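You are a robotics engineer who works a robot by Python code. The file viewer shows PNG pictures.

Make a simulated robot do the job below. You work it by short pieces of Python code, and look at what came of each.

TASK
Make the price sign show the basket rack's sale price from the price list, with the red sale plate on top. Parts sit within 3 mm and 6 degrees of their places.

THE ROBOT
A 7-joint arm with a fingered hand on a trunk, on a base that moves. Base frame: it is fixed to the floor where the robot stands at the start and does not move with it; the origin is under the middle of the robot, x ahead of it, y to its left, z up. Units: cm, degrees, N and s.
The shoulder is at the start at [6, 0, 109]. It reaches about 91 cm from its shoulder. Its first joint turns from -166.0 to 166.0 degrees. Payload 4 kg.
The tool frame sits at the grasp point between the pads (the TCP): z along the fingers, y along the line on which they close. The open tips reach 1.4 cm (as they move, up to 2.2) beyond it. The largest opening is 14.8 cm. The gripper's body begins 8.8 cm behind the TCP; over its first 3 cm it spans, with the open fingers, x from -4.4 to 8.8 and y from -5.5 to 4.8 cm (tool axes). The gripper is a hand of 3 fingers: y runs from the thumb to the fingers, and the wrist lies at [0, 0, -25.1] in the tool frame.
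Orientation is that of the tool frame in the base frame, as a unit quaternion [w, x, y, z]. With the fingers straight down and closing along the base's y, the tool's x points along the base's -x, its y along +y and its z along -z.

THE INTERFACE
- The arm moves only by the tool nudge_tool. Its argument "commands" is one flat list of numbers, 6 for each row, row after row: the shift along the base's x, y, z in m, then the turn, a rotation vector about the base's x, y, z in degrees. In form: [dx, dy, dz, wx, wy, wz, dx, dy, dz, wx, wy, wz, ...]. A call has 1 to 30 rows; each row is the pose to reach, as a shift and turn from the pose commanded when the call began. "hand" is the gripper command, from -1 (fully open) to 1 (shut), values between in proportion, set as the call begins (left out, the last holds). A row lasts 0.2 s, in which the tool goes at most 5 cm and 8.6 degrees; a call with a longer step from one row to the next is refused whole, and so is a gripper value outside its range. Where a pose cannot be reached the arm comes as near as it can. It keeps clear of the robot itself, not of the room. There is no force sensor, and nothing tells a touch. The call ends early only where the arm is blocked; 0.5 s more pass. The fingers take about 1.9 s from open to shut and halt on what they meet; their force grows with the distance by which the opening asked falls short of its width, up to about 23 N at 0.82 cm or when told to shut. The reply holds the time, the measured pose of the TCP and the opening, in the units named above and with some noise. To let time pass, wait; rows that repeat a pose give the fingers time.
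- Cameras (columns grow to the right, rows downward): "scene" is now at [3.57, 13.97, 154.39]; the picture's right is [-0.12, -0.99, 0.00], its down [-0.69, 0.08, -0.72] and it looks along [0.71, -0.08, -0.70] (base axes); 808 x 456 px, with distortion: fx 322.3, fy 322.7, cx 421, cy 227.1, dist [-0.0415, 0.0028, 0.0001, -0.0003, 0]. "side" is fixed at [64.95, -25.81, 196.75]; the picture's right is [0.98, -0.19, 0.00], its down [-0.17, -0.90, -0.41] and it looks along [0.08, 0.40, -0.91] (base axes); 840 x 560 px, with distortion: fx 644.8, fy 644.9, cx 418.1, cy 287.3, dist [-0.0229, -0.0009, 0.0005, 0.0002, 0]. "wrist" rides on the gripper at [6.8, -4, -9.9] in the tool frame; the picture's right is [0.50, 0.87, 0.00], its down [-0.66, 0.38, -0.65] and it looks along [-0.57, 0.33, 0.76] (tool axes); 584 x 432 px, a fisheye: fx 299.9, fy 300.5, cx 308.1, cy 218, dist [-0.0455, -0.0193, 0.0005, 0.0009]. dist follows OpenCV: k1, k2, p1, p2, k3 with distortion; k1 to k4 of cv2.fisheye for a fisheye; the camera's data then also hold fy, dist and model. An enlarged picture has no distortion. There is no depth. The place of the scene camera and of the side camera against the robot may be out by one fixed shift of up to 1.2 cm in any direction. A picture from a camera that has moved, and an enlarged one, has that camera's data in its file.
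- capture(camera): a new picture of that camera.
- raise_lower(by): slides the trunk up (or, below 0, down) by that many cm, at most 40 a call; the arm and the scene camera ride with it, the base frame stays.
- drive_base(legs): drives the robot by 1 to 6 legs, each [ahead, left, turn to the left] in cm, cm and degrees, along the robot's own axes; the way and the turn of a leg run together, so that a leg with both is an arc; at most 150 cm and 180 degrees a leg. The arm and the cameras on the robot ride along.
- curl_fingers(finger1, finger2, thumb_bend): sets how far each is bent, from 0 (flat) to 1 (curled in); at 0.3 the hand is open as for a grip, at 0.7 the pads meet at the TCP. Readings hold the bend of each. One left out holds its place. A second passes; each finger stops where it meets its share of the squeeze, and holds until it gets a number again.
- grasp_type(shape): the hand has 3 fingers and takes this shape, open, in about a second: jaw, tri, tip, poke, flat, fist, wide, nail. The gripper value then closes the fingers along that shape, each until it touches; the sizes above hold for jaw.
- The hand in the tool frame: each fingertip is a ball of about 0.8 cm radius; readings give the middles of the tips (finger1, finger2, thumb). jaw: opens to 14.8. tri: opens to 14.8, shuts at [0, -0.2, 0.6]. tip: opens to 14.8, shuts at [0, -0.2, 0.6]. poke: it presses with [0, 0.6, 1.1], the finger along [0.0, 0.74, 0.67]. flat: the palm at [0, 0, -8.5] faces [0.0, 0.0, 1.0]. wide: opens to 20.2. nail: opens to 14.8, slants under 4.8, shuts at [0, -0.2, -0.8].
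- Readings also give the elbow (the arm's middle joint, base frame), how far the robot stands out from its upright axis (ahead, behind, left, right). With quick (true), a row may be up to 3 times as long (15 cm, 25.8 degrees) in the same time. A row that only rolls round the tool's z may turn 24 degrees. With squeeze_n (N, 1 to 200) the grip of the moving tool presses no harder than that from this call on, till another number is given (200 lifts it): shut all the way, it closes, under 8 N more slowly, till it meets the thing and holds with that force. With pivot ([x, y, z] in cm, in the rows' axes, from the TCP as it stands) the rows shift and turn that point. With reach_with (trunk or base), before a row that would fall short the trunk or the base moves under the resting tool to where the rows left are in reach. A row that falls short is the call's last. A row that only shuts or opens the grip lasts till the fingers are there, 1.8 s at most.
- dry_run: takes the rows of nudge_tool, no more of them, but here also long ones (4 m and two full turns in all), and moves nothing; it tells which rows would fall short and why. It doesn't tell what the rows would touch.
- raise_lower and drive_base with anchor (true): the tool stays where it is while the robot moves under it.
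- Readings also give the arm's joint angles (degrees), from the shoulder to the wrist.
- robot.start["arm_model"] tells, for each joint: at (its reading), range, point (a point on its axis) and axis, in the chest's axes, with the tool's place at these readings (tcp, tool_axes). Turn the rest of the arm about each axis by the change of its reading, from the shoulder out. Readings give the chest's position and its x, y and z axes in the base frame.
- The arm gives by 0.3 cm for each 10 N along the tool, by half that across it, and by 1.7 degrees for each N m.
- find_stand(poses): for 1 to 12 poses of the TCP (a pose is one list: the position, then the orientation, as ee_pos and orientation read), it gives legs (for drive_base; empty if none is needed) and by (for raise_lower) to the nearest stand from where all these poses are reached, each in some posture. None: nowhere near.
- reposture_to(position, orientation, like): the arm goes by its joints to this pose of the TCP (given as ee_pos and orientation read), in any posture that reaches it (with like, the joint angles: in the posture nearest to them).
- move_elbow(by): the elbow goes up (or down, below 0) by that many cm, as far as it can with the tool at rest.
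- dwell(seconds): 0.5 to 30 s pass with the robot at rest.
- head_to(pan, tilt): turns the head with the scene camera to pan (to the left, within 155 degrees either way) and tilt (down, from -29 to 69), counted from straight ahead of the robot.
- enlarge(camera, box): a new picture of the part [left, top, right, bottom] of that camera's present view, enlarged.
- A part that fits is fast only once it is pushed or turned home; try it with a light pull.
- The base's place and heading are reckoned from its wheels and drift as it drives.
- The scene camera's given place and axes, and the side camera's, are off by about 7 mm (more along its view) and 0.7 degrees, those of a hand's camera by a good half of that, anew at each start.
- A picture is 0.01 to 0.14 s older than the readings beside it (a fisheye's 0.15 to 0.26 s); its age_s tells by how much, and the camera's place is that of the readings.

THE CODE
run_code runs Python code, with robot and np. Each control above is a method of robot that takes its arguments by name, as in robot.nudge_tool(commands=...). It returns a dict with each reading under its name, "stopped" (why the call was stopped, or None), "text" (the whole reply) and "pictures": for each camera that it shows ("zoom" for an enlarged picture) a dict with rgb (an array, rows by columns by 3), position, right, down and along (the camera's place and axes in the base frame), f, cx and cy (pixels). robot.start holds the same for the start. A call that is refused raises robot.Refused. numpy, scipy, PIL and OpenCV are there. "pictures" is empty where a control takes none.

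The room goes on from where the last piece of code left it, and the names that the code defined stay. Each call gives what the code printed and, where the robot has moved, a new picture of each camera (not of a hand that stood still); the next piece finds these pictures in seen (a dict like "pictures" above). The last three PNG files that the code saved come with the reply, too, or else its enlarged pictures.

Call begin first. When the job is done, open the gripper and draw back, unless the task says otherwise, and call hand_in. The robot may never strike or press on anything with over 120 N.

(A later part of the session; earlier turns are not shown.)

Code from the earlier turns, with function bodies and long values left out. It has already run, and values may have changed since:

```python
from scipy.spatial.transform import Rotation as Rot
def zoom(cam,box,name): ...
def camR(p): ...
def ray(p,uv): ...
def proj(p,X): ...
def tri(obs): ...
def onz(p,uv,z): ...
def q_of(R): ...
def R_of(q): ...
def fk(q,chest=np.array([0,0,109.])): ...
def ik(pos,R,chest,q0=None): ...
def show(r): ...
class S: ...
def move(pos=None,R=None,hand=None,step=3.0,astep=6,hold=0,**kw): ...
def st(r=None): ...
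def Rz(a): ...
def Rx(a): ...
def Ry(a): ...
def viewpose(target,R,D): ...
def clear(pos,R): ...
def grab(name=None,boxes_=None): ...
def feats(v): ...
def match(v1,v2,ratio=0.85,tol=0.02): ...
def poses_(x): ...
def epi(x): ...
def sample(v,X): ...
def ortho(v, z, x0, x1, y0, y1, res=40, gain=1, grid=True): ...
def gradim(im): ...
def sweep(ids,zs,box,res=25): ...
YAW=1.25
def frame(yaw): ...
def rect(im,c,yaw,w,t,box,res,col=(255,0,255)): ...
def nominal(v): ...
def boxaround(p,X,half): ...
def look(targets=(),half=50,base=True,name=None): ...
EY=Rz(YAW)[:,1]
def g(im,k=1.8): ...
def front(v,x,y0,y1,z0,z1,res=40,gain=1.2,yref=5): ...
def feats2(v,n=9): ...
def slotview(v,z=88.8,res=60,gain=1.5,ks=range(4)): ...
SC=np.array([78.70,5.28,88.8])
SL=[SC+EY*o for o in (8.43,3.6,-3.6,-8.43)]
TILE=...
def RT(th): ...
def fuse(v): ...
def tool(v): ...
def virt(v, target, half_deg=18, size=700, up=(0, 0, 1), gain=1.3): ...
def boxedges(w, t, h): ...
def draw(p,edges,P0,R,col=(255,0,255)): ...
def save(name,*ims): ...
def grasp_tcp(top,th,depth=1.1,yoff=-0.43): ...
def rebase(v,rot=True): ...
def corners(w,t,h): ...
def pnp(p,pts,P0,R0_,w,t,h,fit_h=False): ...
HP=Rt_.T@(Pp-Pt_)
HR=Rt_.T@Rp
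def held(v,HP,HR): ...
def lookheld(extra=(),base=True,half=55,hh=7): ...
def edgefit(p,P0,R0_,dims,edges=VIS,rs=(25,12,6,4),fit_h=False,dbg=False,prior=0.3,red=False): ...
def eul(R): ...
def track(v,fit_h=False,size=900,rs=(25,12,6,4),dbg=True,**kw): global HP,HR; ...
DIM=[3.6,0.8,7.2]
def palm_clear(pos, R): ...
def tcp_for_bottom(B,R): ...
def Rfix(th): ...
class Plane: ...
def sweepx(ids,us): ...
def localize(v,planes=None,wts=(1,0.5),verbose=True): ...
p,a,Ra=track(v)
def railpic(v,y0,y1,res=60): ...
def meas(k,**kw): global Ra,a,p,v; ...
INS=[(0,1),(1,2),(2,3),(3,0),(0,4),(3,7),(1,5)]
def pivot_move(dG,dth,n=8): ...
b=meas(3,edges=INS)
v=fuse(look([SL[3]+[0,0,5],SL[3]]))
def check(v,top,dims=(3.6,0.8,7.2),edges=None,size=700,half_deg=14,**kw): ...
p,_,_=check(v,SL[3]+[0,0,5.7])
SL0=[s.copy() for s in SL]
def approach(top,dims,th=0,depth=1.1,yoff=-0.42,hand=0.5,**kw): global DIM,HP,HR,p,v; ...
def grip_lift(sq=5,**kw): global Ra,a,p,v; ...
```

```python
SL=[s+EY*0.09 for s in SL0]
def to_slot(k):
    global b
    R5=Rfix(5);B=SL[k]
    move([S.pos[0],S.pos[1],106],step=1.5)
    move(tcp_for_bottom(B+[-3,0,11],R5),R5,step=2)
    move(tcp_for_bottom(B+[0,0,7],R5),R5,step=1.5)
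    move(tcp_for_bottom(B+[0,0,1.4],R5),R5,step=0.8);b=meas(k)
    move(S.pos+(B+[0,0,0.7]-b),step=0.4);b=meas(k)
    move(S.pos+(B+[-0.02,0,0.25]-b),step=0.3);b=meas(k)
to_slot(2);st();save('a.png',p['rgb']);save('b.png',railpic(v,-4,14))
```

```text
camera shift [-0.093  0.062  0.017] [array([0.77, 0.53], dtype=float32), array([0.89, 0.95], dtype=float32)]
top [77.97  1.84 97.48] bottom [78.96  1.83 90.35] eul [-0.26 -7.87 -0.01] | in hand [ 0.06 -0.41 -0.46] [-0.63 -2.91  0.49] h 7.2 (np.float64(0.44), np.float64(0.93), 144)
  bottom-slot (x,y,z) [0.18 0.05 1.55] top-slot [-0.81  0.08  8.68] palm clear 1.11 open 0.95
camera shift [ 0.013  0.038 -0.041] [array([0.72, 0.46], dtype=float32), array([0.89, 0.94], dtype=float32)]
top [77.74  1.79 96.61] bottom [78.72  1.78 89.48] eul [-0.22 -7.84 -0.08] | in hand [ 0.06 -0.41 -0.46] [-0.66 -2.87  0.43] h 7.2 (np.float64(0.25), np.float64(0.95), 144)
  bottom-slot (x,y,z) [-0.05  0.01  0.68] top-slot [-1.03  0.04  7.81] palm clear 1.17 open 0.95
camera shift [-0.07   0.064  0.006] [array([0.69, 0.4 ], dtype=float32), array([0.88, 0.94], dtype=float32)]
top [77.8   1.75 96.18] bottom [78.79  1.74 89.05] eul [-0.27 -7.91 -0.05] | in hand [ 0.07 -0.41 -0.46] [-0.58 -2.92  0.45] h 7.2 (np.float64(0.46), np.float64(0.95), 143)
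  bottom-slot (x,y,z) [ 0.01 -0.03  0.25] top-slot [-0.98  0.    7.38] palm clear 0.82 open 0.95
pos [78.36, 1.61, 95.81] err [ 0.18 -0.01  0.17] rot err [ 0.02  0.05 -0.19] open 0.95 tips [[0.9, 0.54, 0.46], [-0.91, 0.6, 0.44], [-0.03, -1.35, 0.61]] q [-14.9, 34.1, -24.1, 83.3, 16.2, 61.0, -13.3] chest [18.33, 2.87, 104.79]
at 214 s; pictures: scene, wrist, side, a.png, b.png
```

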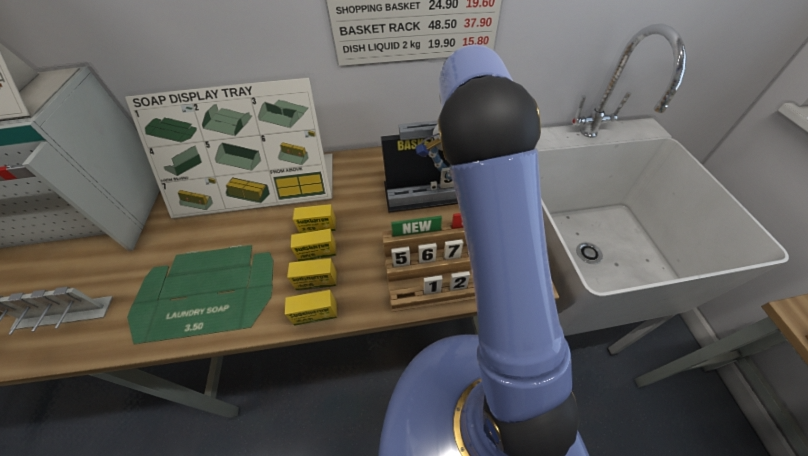

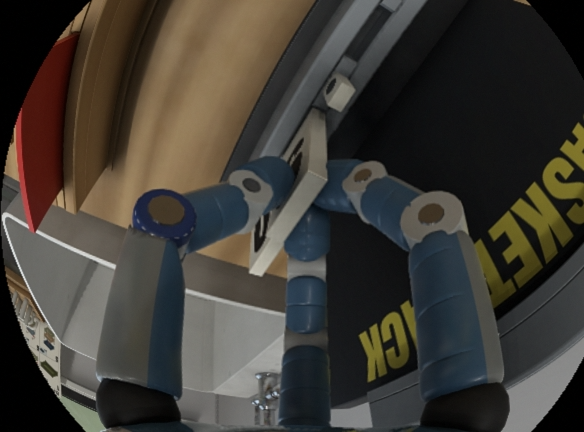

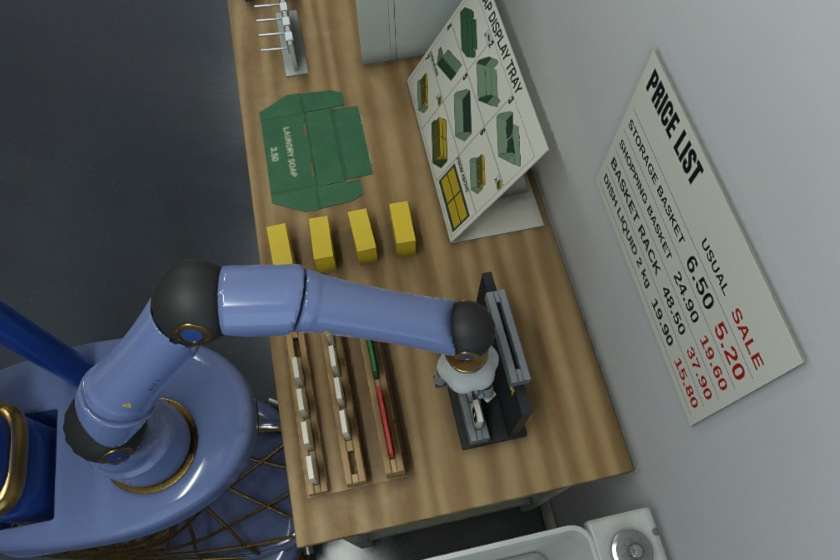

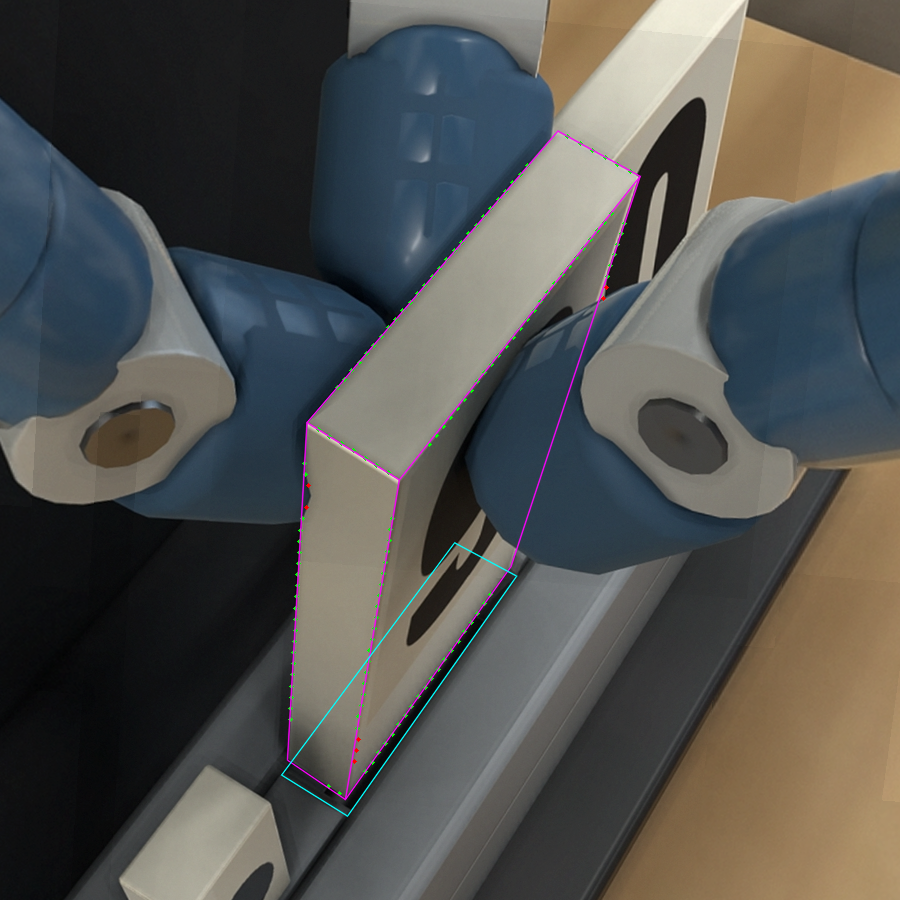

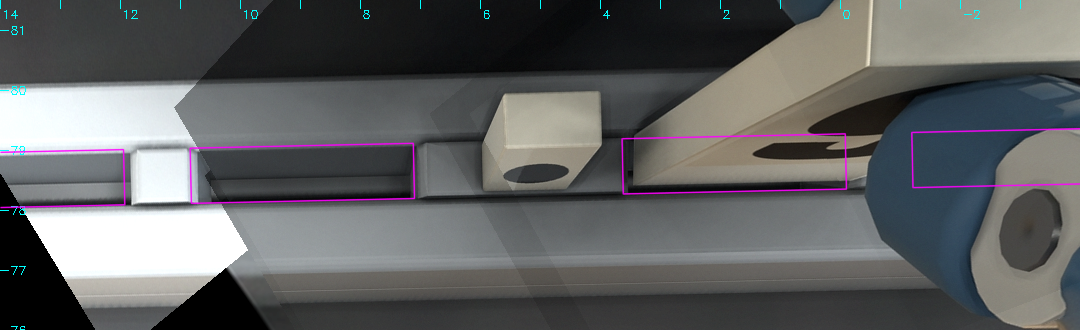

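```python
SL=[SC+EY*(o+0.03) for o in (8.4,3.6,-3.6,-8.4)]
move(S.pos+(SL[2]+[0.03,0,-0.5]-b),step=0.15);b=meas(2,edges=INS);st()
save('a.png',p['rgb'])
```

```text
camera shift [-0.039  0.001 -0.02 ] [array([0.69, 0.36], dtype=float32), array([0.86, 0.93], dtype=float32)]
top [77.82  1.78 95.42] bottom [78.76  1.8  88.28] eul [-0.02 -7.55  0.03] | in hand [ 0.07 -0.41 -0.47] [-0.4  -2.55  0.57] h 7.2 (np.float64(0.46), np.float64(0.95), 119)
  bottom-slot (x,y,z) [-0.01  0.09 -0.52] top-slot [-0.96  0.09  6.62] palm clear 0.64 open 0.95
pos [78.31, 1.7, 95.02] err [0.12 0.1  0.13] rot err [ 0.02  0.05 -0.19] open 0.95 tips [[0.9, 0.54, 0.46], [-0.91, 0.6, 0.44], [-0.03, -1.35, 0.61]] q [-15.7, 34.8, -25.4, 83.8, 17.4, 60.2, -14.1] chest [18.33, 2.92, 104.73]
at 216 s; pictures: scene, wrist, side, a.png
```

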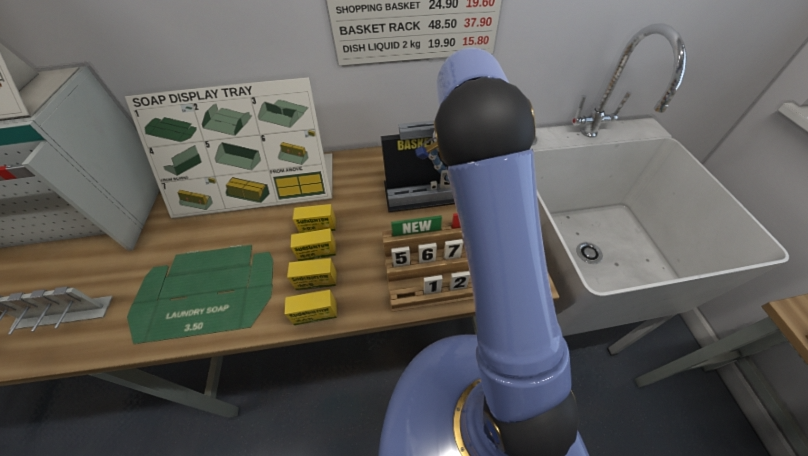

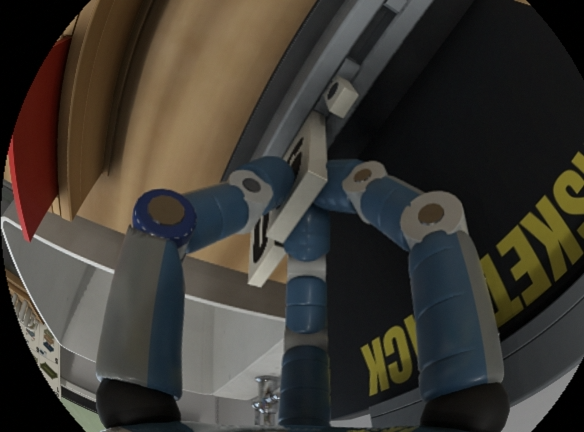

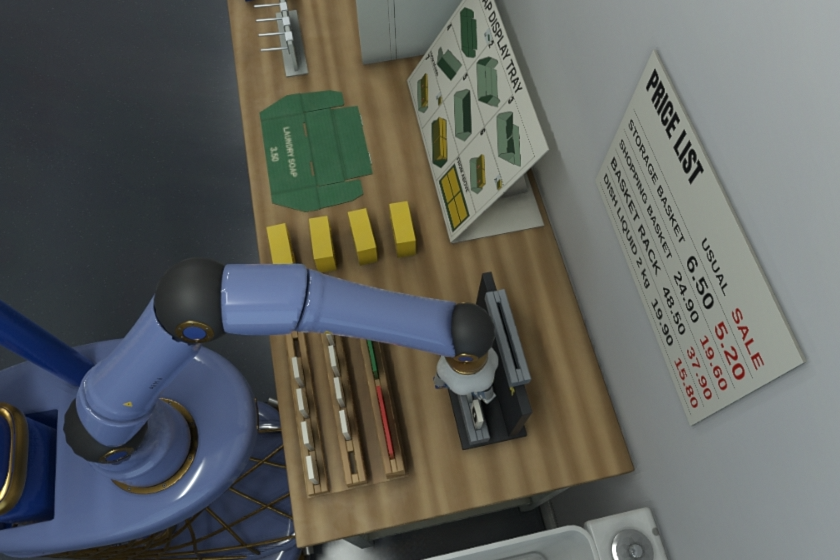

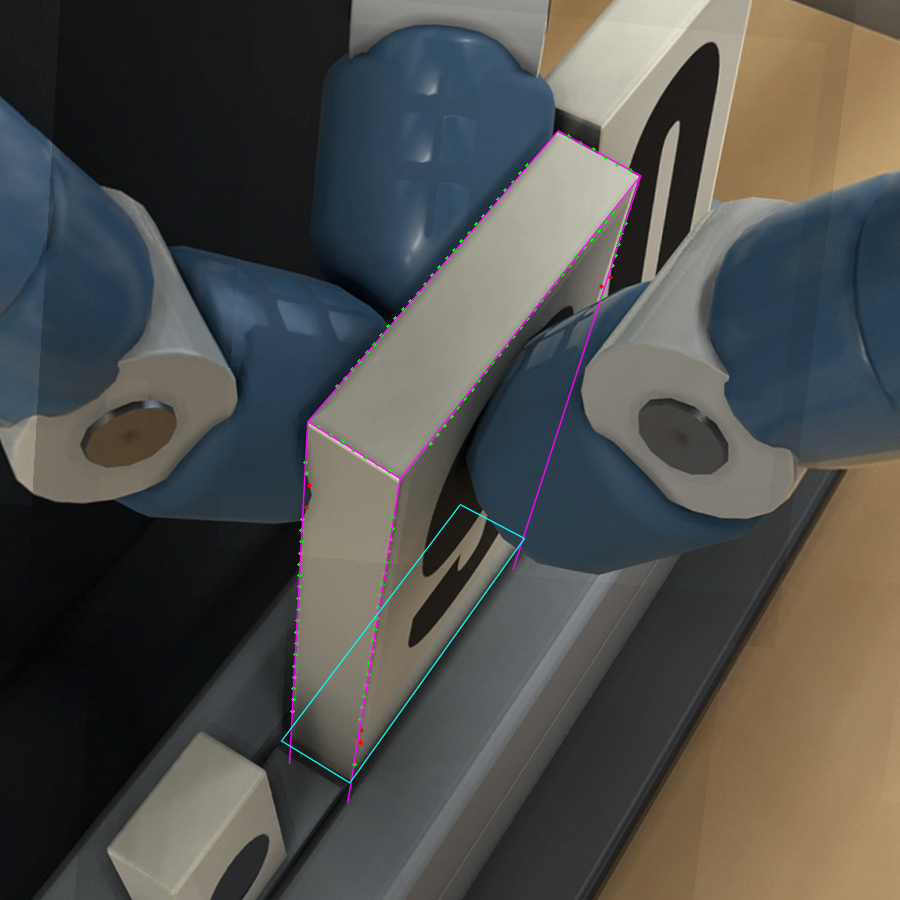

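```python
def seat(k):
    global b,HR,HP
    t=Rz(-YAW)@(a-SL[k]);bb=Rz(-YAW)@(b-SL[k])
    pivot_move([-t[0]-0.25,bb[1]-t[1],-0.3],5.5)
    HR=Rot.from_rotvec(np.radians(11)*np.array([1,0,0])).as_matrix()@HR;HP=HP+[0,0.22,0]
    b=meas(k,edges=INS,rs=(40,25,12,6,4))
    t=Rz(-YAW)@(a-SL[k]);bb=Rz(-YAW)@(b-SL[k])
    assert abs(t[0])<0.35 and bb[2]<-0.6
    pivot_move([-t[0]*0.8,(bb[1]-t[1])*0.8,-1.45-bb[2]],0,n=4);b=meas(k,edges=INS)
    bb=Rz(-YAW)@(b-SL[k])
    pivot_move([0,0,-1.62-bb[2]],0,n=2);b=meas(k,edges=INS);st()
seat(2);save('a.png',p['rgb'])
```

```text
clear after 0.89
camera shift [-0.06   0.001 -0.021] [array([0.83, 0.4 ], dtype=float32), array([0.82, 0.91], dtype=float32)]
top [78.79  1.8  95.17] bottom [78.78  1.76 87.97] eul [-0.38  0.11  0.19] | in hand [ 0.07 -0.09 -0.47] [-0.6  10.5   0.56] h 7.2 (np.float64(0.12), np.float64(0.8), 135)
  bottom-slot (x,y,z) [-0.    0.05 -0.83] top-slot [0.01 0.09 6.37] palm clear 0.83 open 1.03
  clear after 0.85
camera shift [ 0.014 -0.06  -0.039] [array([0.84, 0.45], dtype=float32), array([0.85, 0.88], dtype=float32)]
top [78.73  1.8  94.58] bottom [78.78  1.77 87.38] eul [-0.21 -0.38  0.28] | in hand [ 0.07 -0.1  -0.48] [-0.5   9.99  0.61] h 7.2 (np.float64(0.42), np.float64(0.8), 132)
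  bottom-slot (x,y,z) [-0.    0.06 -1.42] top-slot [-0.05  0.09  5.78] palm clear 0.87 open 1.03
  clear after 0.9
camera shift [-0.001  0.033  0.   ] [array([0.84, 0.42], dtype=float32), array([0.83, 0.92], dtype=float32)]
top [78.74  1.76 94.5 ] bottom [78.78  1.79 87.3 ] eul [ 0.23 -0.33  0.18] | in hand [ 0.05 -0.06 -0.54] [-0.09 10.04  0.56] h 7.2 (np.float64(0.34), np.float64(0.8), 131)
  bottom-slot (x,y,z) [ 0.    0.08 -1.5 ] top-slot [-0.04  0.05  5.7 ] palm clear 0.89 open 1.06
pos [78.93, 1.68, 93.96] err [0.1  0.11 0.16] rot err [-0.13  0.11 -0.14] open 1.06 tips [[0.81, 0.81, 0.35], [-0.84, 0.8, 0.55], [-0.04, -1.13, 0.52]] q [-16.0, 32.8, -24.7, 89.5, 18.7, 51.1, -15.7] chest [18.31, 2.92, 104.73]
at 223 s; pictures: scene, wrist, side, a.png
```

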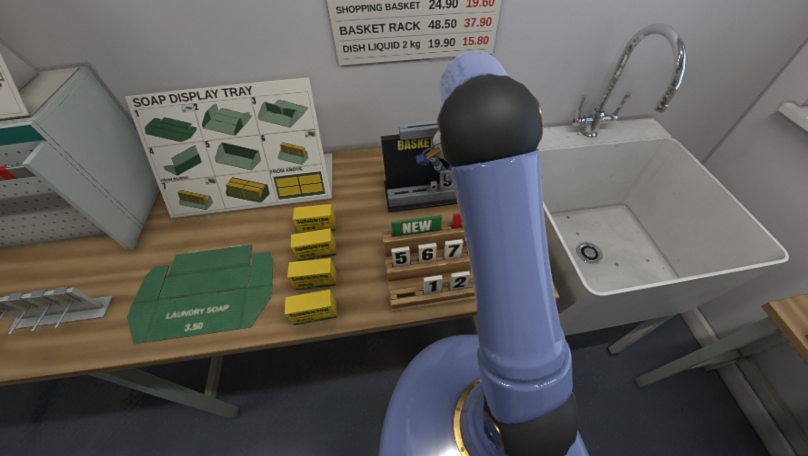

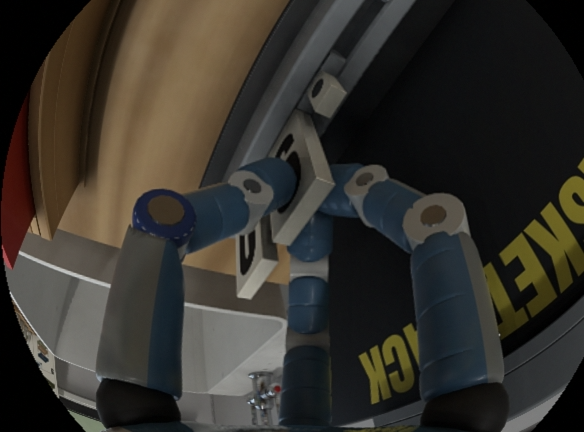

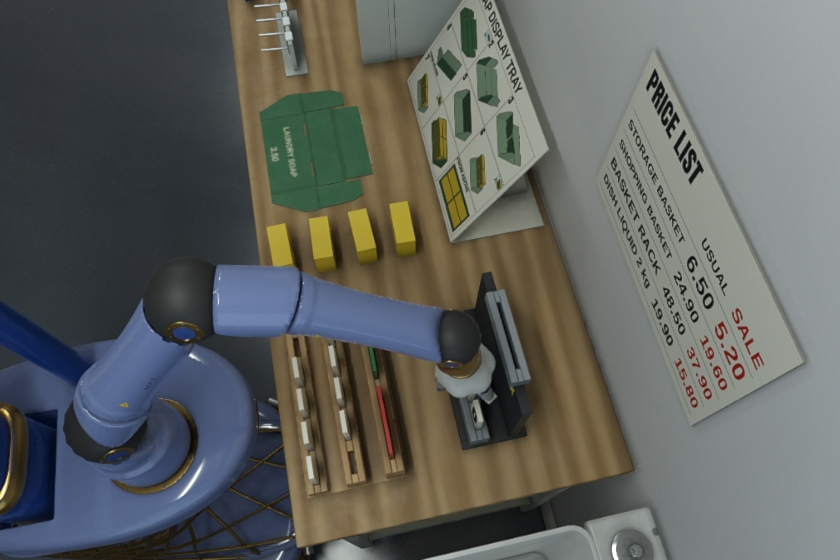

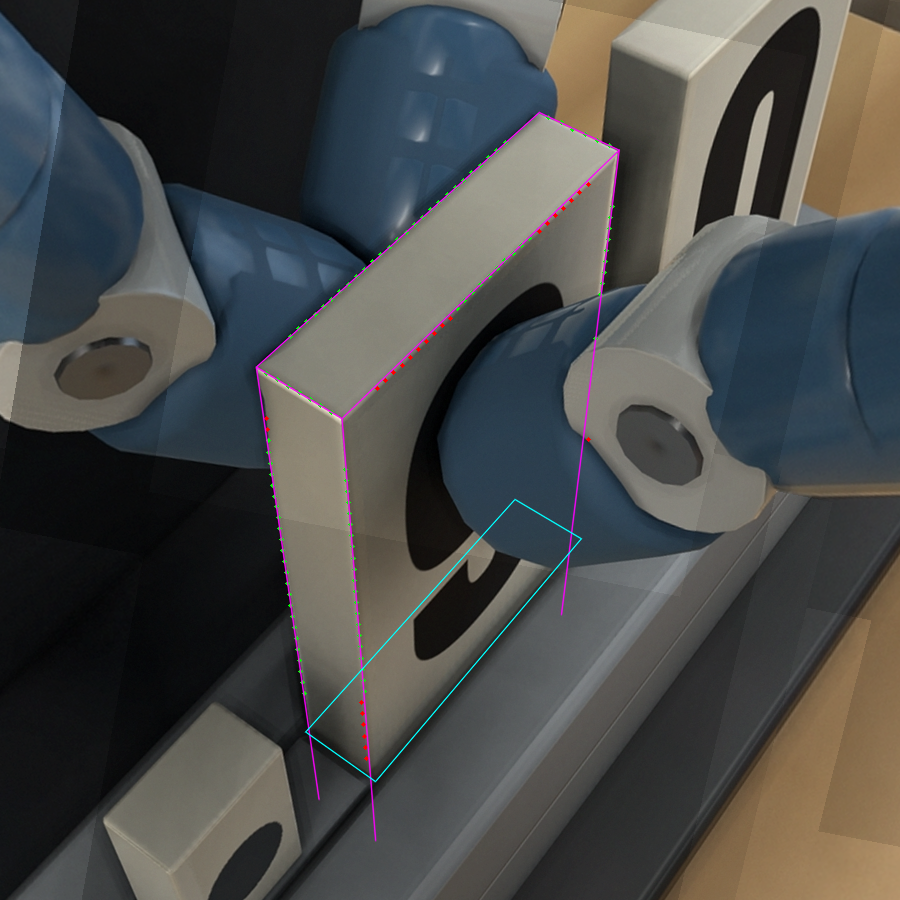

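```python
def release(k):
    global v,p
    move(S.pos+[0,0,0.1]);move(hand=0.56,hold=6);st()
    move(S.pos+[0.2,0,0.3]);move(S.pos+[0,0,2.4],step=0.6);move(S.pos+[-1.5,0,3],step=1)
    v=fuse(look([SL[k]+[0,0,5],SL[k]]));localize(v)
    p,_,_=check(v,SL[k]+[0,0,5.7],half_deg=18)
release(2);save('b.png',p['rgb'])
approach(TILE['7'],(3.6,0.8,7.2),half_deg=18);st();save('a.png',p['rgb'])
```

```text
pos [79.07, 1.85, 93.94] err [0.24 0.28 0.04] rot err [-0.05  0.03 -0.13] open 3.32 tips [[2.02, 1.28, 0.65], [-2.11, 1.16, 0.66], [0.09, -2.41, 0.64]] q [-15.9, 32.9, -24.7, 89.3, 18.7, 51.1, -15.7] chest [18.33, 2.92, 104.73]
camera shift [ 0.001 -0.067 -0.   ] [array([0.87, 0.41], dtype=float32), array([0.94, 0.96], dtype=float32)]
seen top [78.74  1.78 94.6 ] off [-0.03  0.07  0.1 ] eul [-0.16 -0.31  0.39] (np.float64(0.45), np.float64(0.89), 75)
seen top [56.7   5.71 96.67] off [-0.38  0.92  1.72] eul [11.55  1.03  3.76] (np.float64(0.73), np.float64(0.69), 68)
  tool vs wanted [ 0.5  -0.82  2.26] rot [-0.03 -0.06  0.03]
seen top [57.1   4.9  95.07] off [-0.    0.11  0.12] eul [0.69 0.19 0.49] (np.float64(0.06), np.float64(1.0), 75)
  tool vs wanted [-0.42  0.8   2.57] rot [ 0.02 -0.03 -0.05]
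seen top [57.19  4.82 95.01] off [0.09 0.03 0.06] eul [0.08 0.08 0.36] (np.float64(0.17), np.float64(0.92), 89)
in hand [-0.14 -0.45 -0.45]
pos [57.67, 4.93, 94.51] err [0.23 0.11 0.09] rot err [0.   0.   0.05] open 3.7 tips [[2.37, 1.32, 0.6], [-2.37, 1.35, 0.66], [0.03, -2.62, 0.59]] q [-26.2, 5.3, -23.4, 125.9, 2.8, 49.3, -0.4] chest [18.32, 2.92, 104.73]
at 239 s; pictures: scene, wrist, side, b.png, a.png
```

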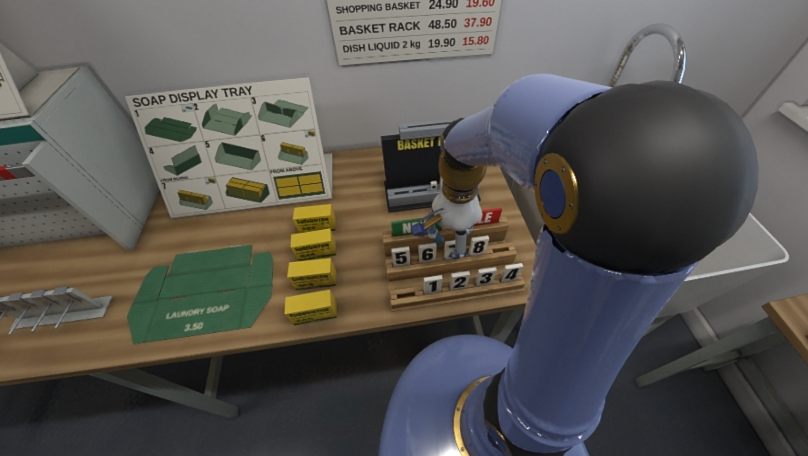

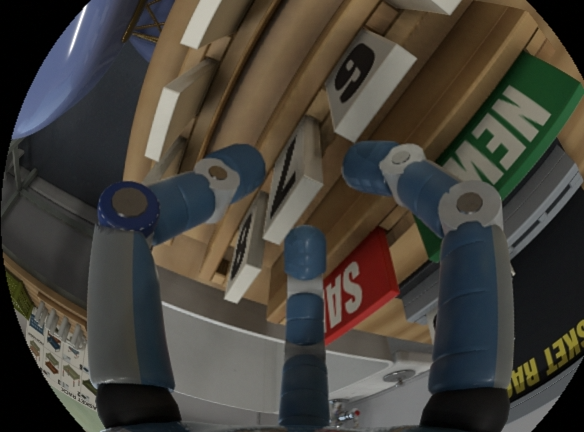

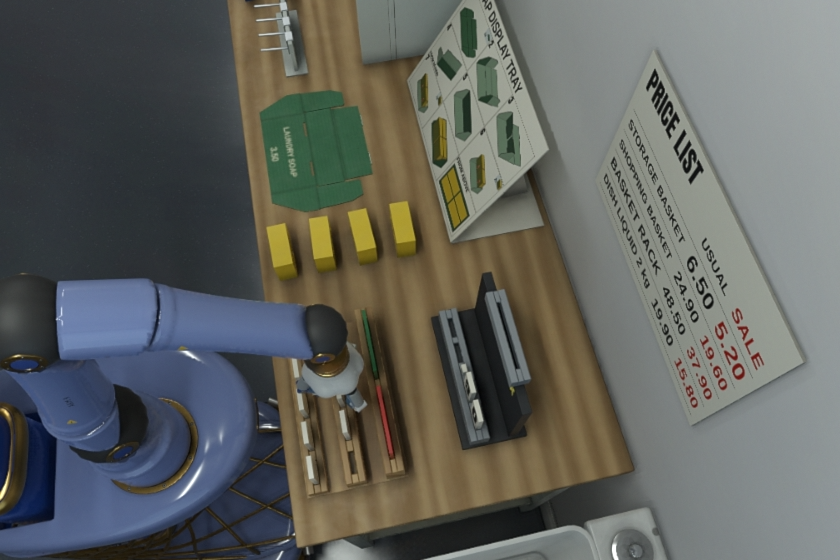

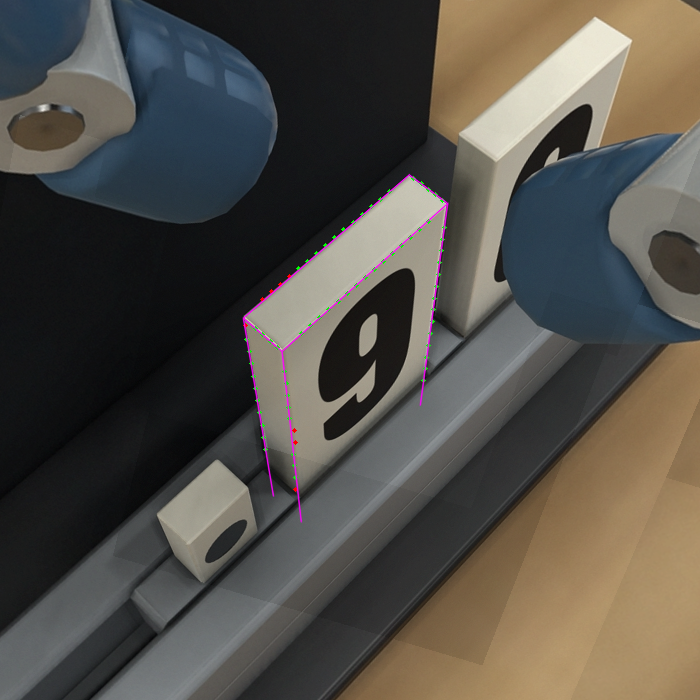

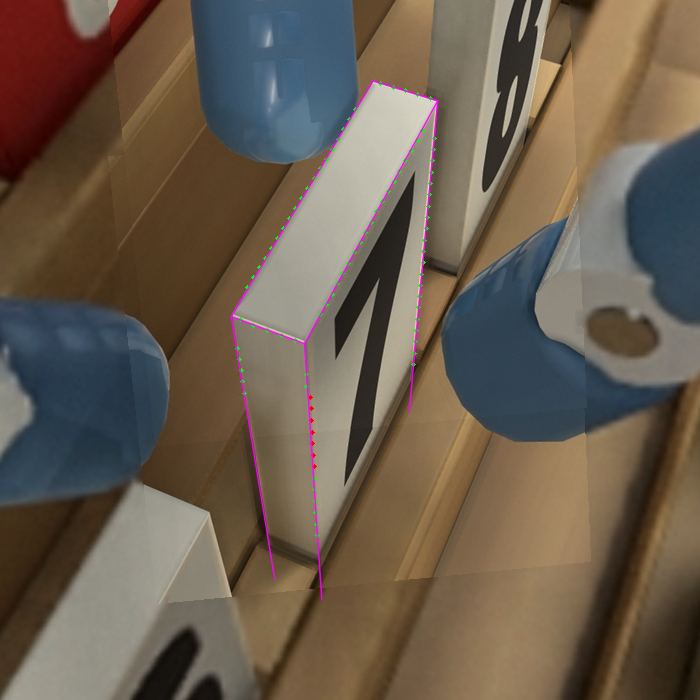

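```python
move(S.pos+[0,-0.12,0]);HP=HP+[0.12,0,0]
grip_lift();save('b.png',p['rgb'])
assert 0.6<S.last['opening']<1.2 and abs(HP[2]+0.5)<0.3
SL=[SC+EY*(o+0.07) for o in (8.4,3.6,-3.6,-8.4)]
R5=Rfix(5);B=SL[1]
move([S.pos[0],S.pos[1],106],step=1.5)
move(tcp_for_bottom(B+[-3,0,11],R5),R5,step=2)
move(tcp_for_bottom(B+[0,0,7],R5),R5,step=1.5)
move(tcp_for_bottom(B+[0,0,1.4],R5),R5,step=0.8);b=meas(1)
save('a.png',p['rgb'])
```

```text
pos [57.55, 4.93, 94.47] err [0.11 0.23 0.05] rot err [0.   0.   0.05] open 0.8 tips [[0.65, 0.59, 0.51], [-0.76, 0.54, 0.62], [0.02, -1.5, 0.55]] q [-26.0, 5.3, -23.5, 126.0, 2.8, 49.2, -0.6] chest [18.32, 2.92, 104.73]
pos [57.44, 4.88, 99.8] err [0.   0.18 0.18] rot err [0.   0.   0.05] open 0.8 tips [[0.65, 0.59, 0.51], [-0.76, 0.54, 0.62], [0.02, -1.5, 0.55]] q [-26.3, 0.1, -22.9, 121.1, 0.1, 58.8, 1.9] chest [18.32, 2.92, 104.73]
top [ 56.94   4.74 100.2 ] bottom [57.28  4.69 93.  ] eul [-0.49 -2.71  0.  ] | in hand [-0.04 -0.57 -0.48] [-0.54 -2.67 -0.03] h 7.2 (np.float64(0.16), np.float64(0.97), 148)
camera shift [-0.06  -0.038  0.039] [array([0.69, 0.57], dtype=float32), array([0.75, 0.82], dtype=float32)]
top [77.72  9.03 97.48] bottom [78.76  9.03 90.35] eul [-0.18 -8.31 -0.06] | in hand [-0.02 -0.59 -0.51] [-0.74 -3.18  0.01] h 7.2 (np.float64(0.09), np.float64(1.0), 148)
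  bottom-slot (x,y,z) [0.14 0.07 1.55] top-slot [-0.9   0.1   8.68] palm clear 1.04 open 0.81
at 258 s; pictures: scene, wrist, side, b.png, a.png
```

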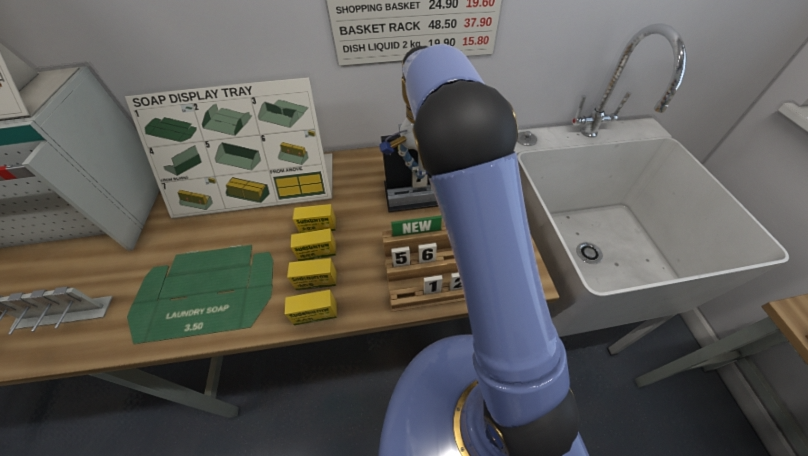

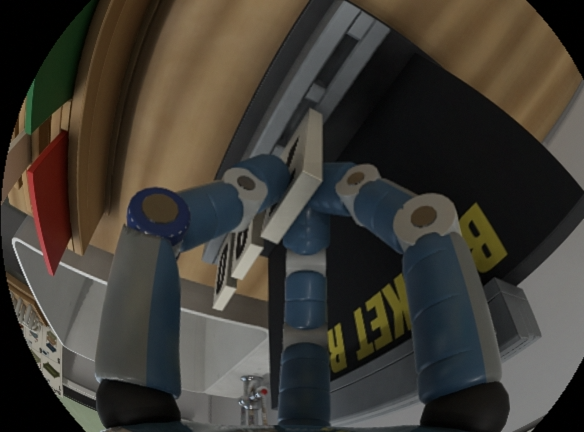

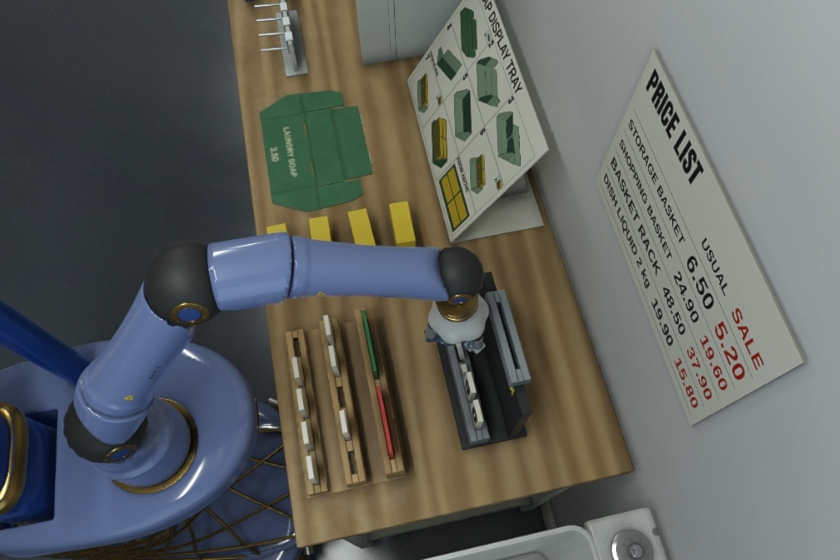

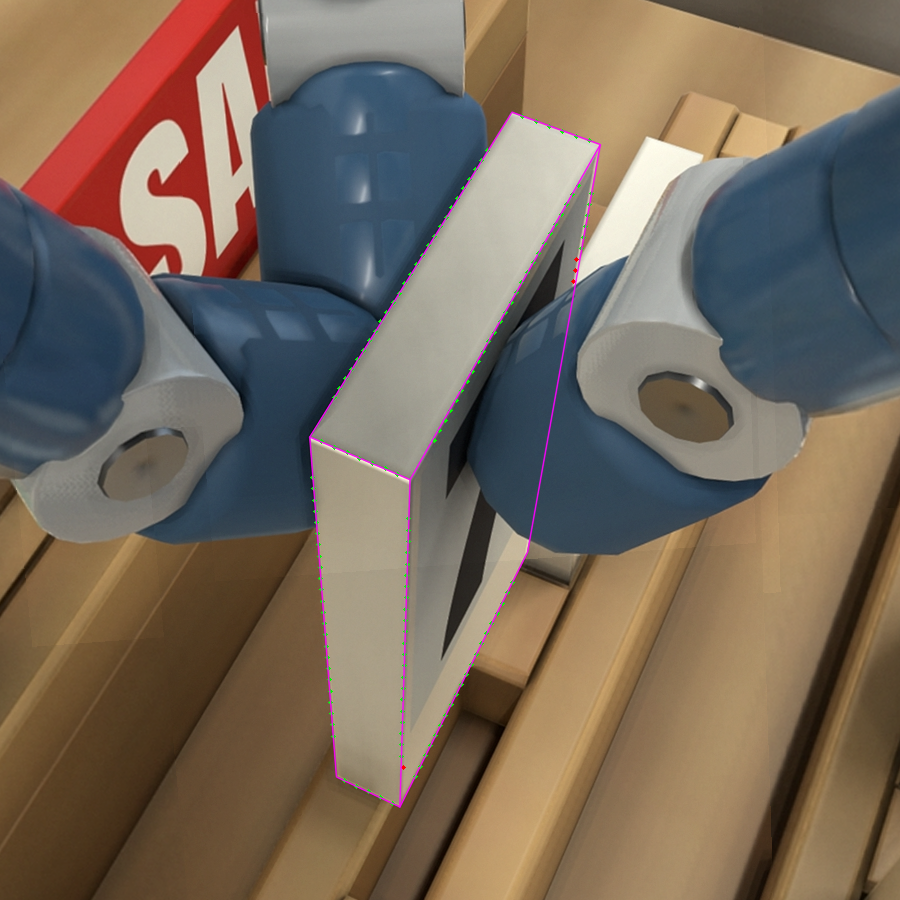

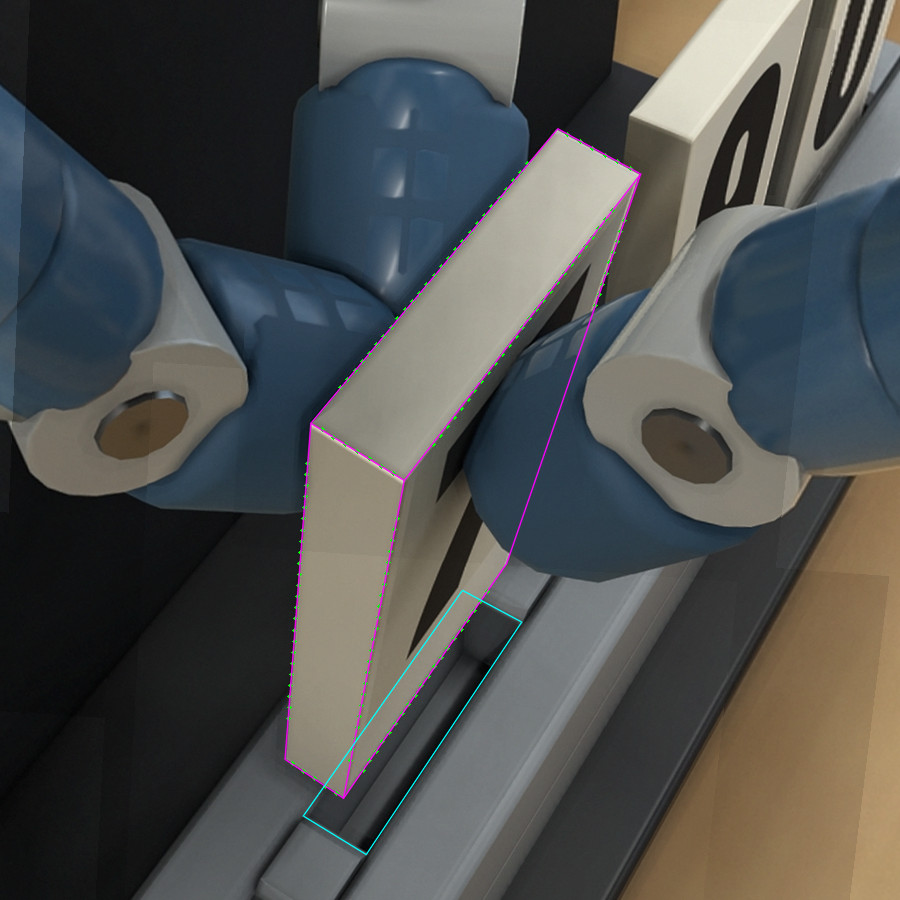

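```python
def enter(k):
    global b
    B=SL[k]
    move(S.pos+(B+[0,0,0.7]-b),step=0.4);b=meas(k)
    move(S.pos+(B+[-0.02,0,0.25]-b),step=0.3);b=meas(k)
    assert np.abs((b-B)[:2]).max()<0.13,'not centred'
    move(S.pos+(B+[0.03,0,-0.5]-b),step=0.15);b=meas(k,edges=INS);st()
enter(1);save('a.png',p['rgb'])
```

```text
camera shift [-0.054  0.165  0.001] [array([0.59, 0.81], dtype=float32), array([0.77, 0.79], dtype=float32)]
top [77.62  9.06 96.62] bottom [78.66  9.07 89.49] eul [-0.15 -8.28 -0.02] | in hand [-0.02 -0.59 -0.5 ] [-0.74 -3.13 -0.  ] h 7.2 (np.float64(0.28), np.float64(0.97), 149)
  bottom-slot (x,y,z) [0.04 0.12 0.69] top-slot [-1.    0.14  7.82] palm clear 1.05 open 0.81
camera shift [-0.058 -0.005  0.033] [array([0.66, 0.68], dtype=float32), array([0.75, 0.78], dtype=float32)]
top [77.6   8.88 96.19] bottom [78.64  8.88 89.06] eul [-0.18 -8.29  0.  ] | in hand [-0.02 -0.59 -0.51] [-0.73 -3.15 -0.01] h 7.2 (np.float64(0.36), np.float64(0.99), 149)
  bottom-slot (x,y,z) [ 0.02 -0.07  0.26] top-slot [-1.02 -0.05  7.39] palm clear 0.73 open 0.81
camera shift [-0.101  0.003  0.005] [array([0.66, 0.47], dtype=float32), array([0.74, 0.73], dtype=float32)]
top [77.56  8.93 95.4 ] bottom [78.62  8.96 88.28] eul [ 0.04 -8.53  0.07] | in hand [-0.03 -0.59 -0.5 ] [-0.51 -3.33  0.09] h 7.2 (np.float64(0.43), np.float64(0.96), 124)
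  bottom-slot (x,y,z) [ 0.    0.01 -0.52] top-slot [-1.06  0.01  6.6 ] palm clear 0.59 open 0.81
pos [78.23, 8.98, 94.9] err [0.15 0.12 0.05] rot err [-0.03 -0.12 -0.01] open 0.81 tips [[0.65, 0.59, 0.51], [-0.57, 0.51, 0.51], [0.02, -1.5, 0.55]] q [-21.5, 34.6, -22.2, 83.3, 14.8, 59.7, -5.0] chest [18.33, 2.93, 104.74]
at 265 s; pictures: scene, wrist, side, a.png
```

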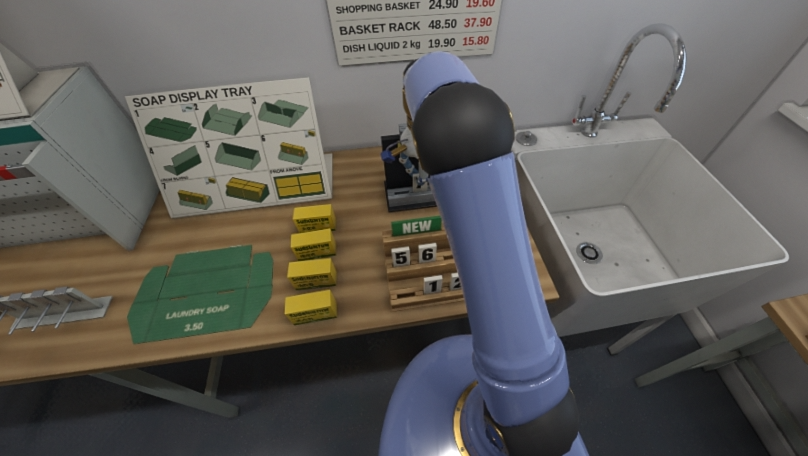

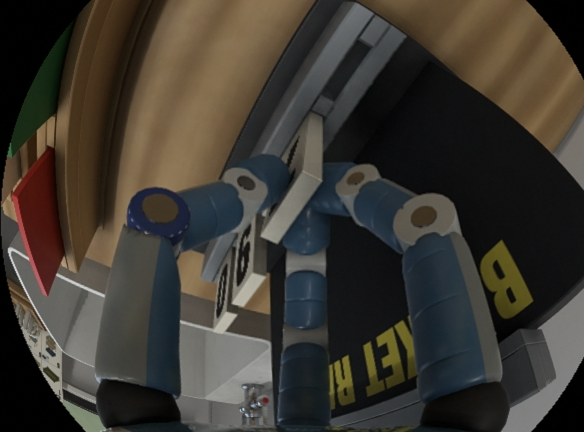

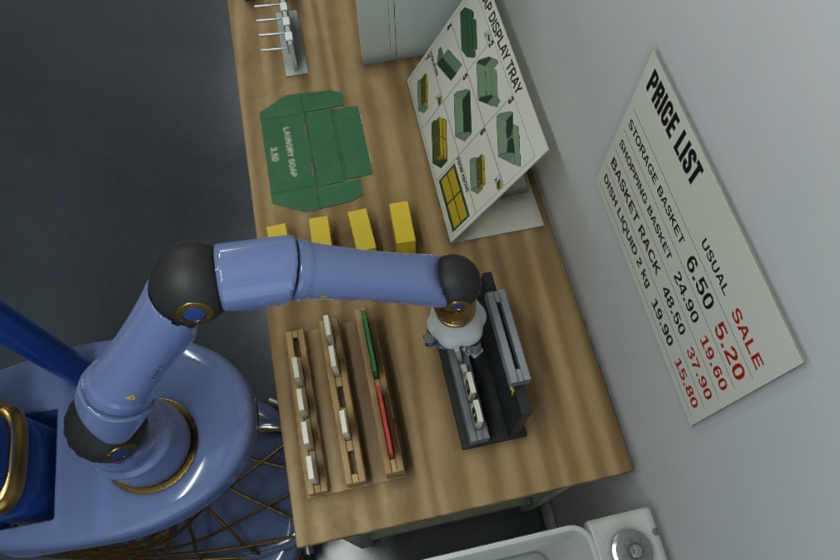

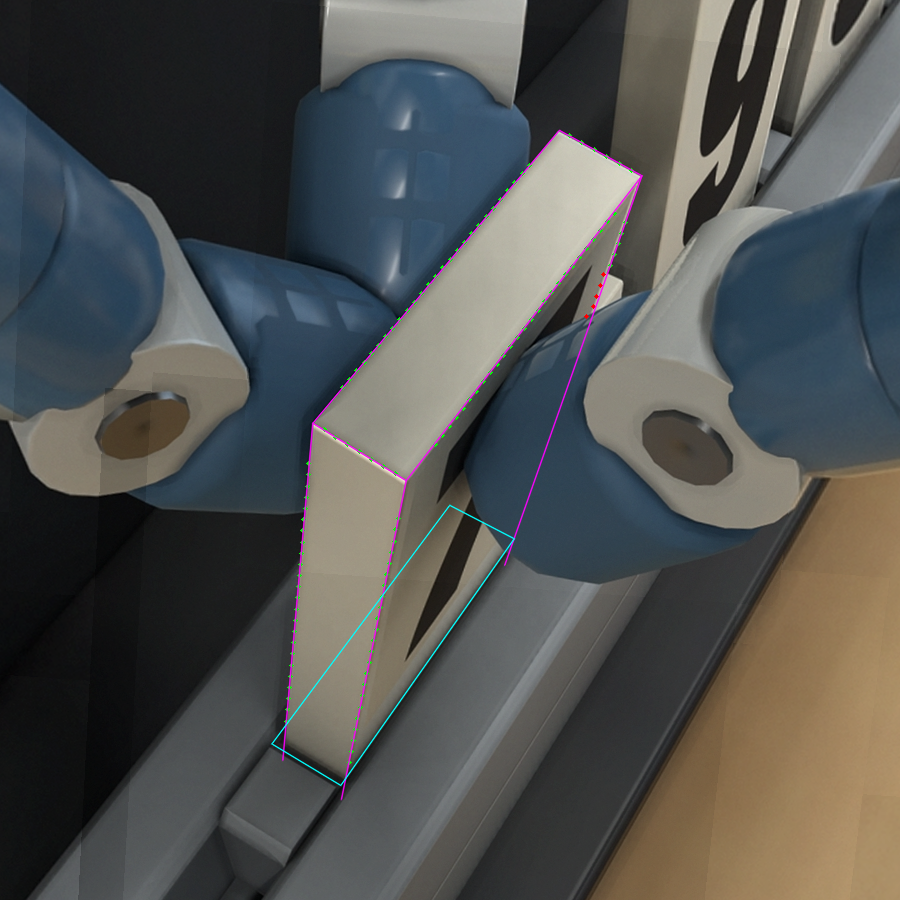

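```python
seat(1);save('a.png',p['rgb'])
```

```text
clear after 0.71
camera shift [-0.035  0.036  0.003] [array([0.75, 0.55], dtype=float32), array([0.7 , 0.69], dtype=float32)]
top [78.51  9.02 95.12] bottom [78.62  8.96 87.92] eul [-0.54 -0.9   0.32] | in hand [ 0.   -0.33 -0.51] [-1.1   9.47  0.15] h 7.2 (np.float64(0.13), np.float64(0.85), 135)
  bottom-slot (x,y,z) [ 0.    0.01 -0.88] top-slot [-0.11  0.08  6.32] palm clear 0.71 open 0.81
  clear after 0.64
camera shift [ 0.039 -0.033 -0.017] [array([0.75, 0.64], dtype=float32), array([0.6 , 0.67], dtype=float32)]
top [78.72  8.93 94.55] bottom [78.6   8.91 87.35] eul [-0.2   0.95  0.3 ] | in hand [-0.01 -0.29 -0.5 ] [-0.74 11.31  0.13] h 7.2 (np.float64(0.13), np.float64(0.83), 137)
  bottom-slot (x,y,z) [-0.02 -0.04 -1.45] top-slot [ 0.1  -0.02  5.75] palm clear 0.53 open 0.81
  clear after 0.56
camera shift [-0.042 -0.03   0.018] [array([0.74, 0.6 ], dtype=float32), array([0.71, 0.65], dtype=float32)]
top [78.68  8.89 94.5 ] bottom [78.64  8.89 87.3 ] eul [0.03 0.32 0.29] | in hand [-0.02 -0.28 -0.54] [-0.56 10.7   0.11] h 7.2 (np.float64(0.08), np.float64(0.83), 135)
  bottom-slot (x,y,z) [ 0.02 -0.05 -1.5 ] top-slot [ 0.06 -0.06  5.7 ] palm clear 0.59 open 0.83
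pos [79.09, 8.93, 93.99] err [0.16 0.1  0.15] rot err [0.15 0.11 0.07] open 0.83 tips [[0.65, 0.59, 0.51], [-0.57, 0.51, 0.51], [0.02, -1.5, 0.55]] q [-22.1, 33.0, -22.0, 88.2, 15.3, 51.1, -5.6] chest [18.3, 2.92, 104.74]
at 272 s; pictures: scene, wrist, side, a.png
```

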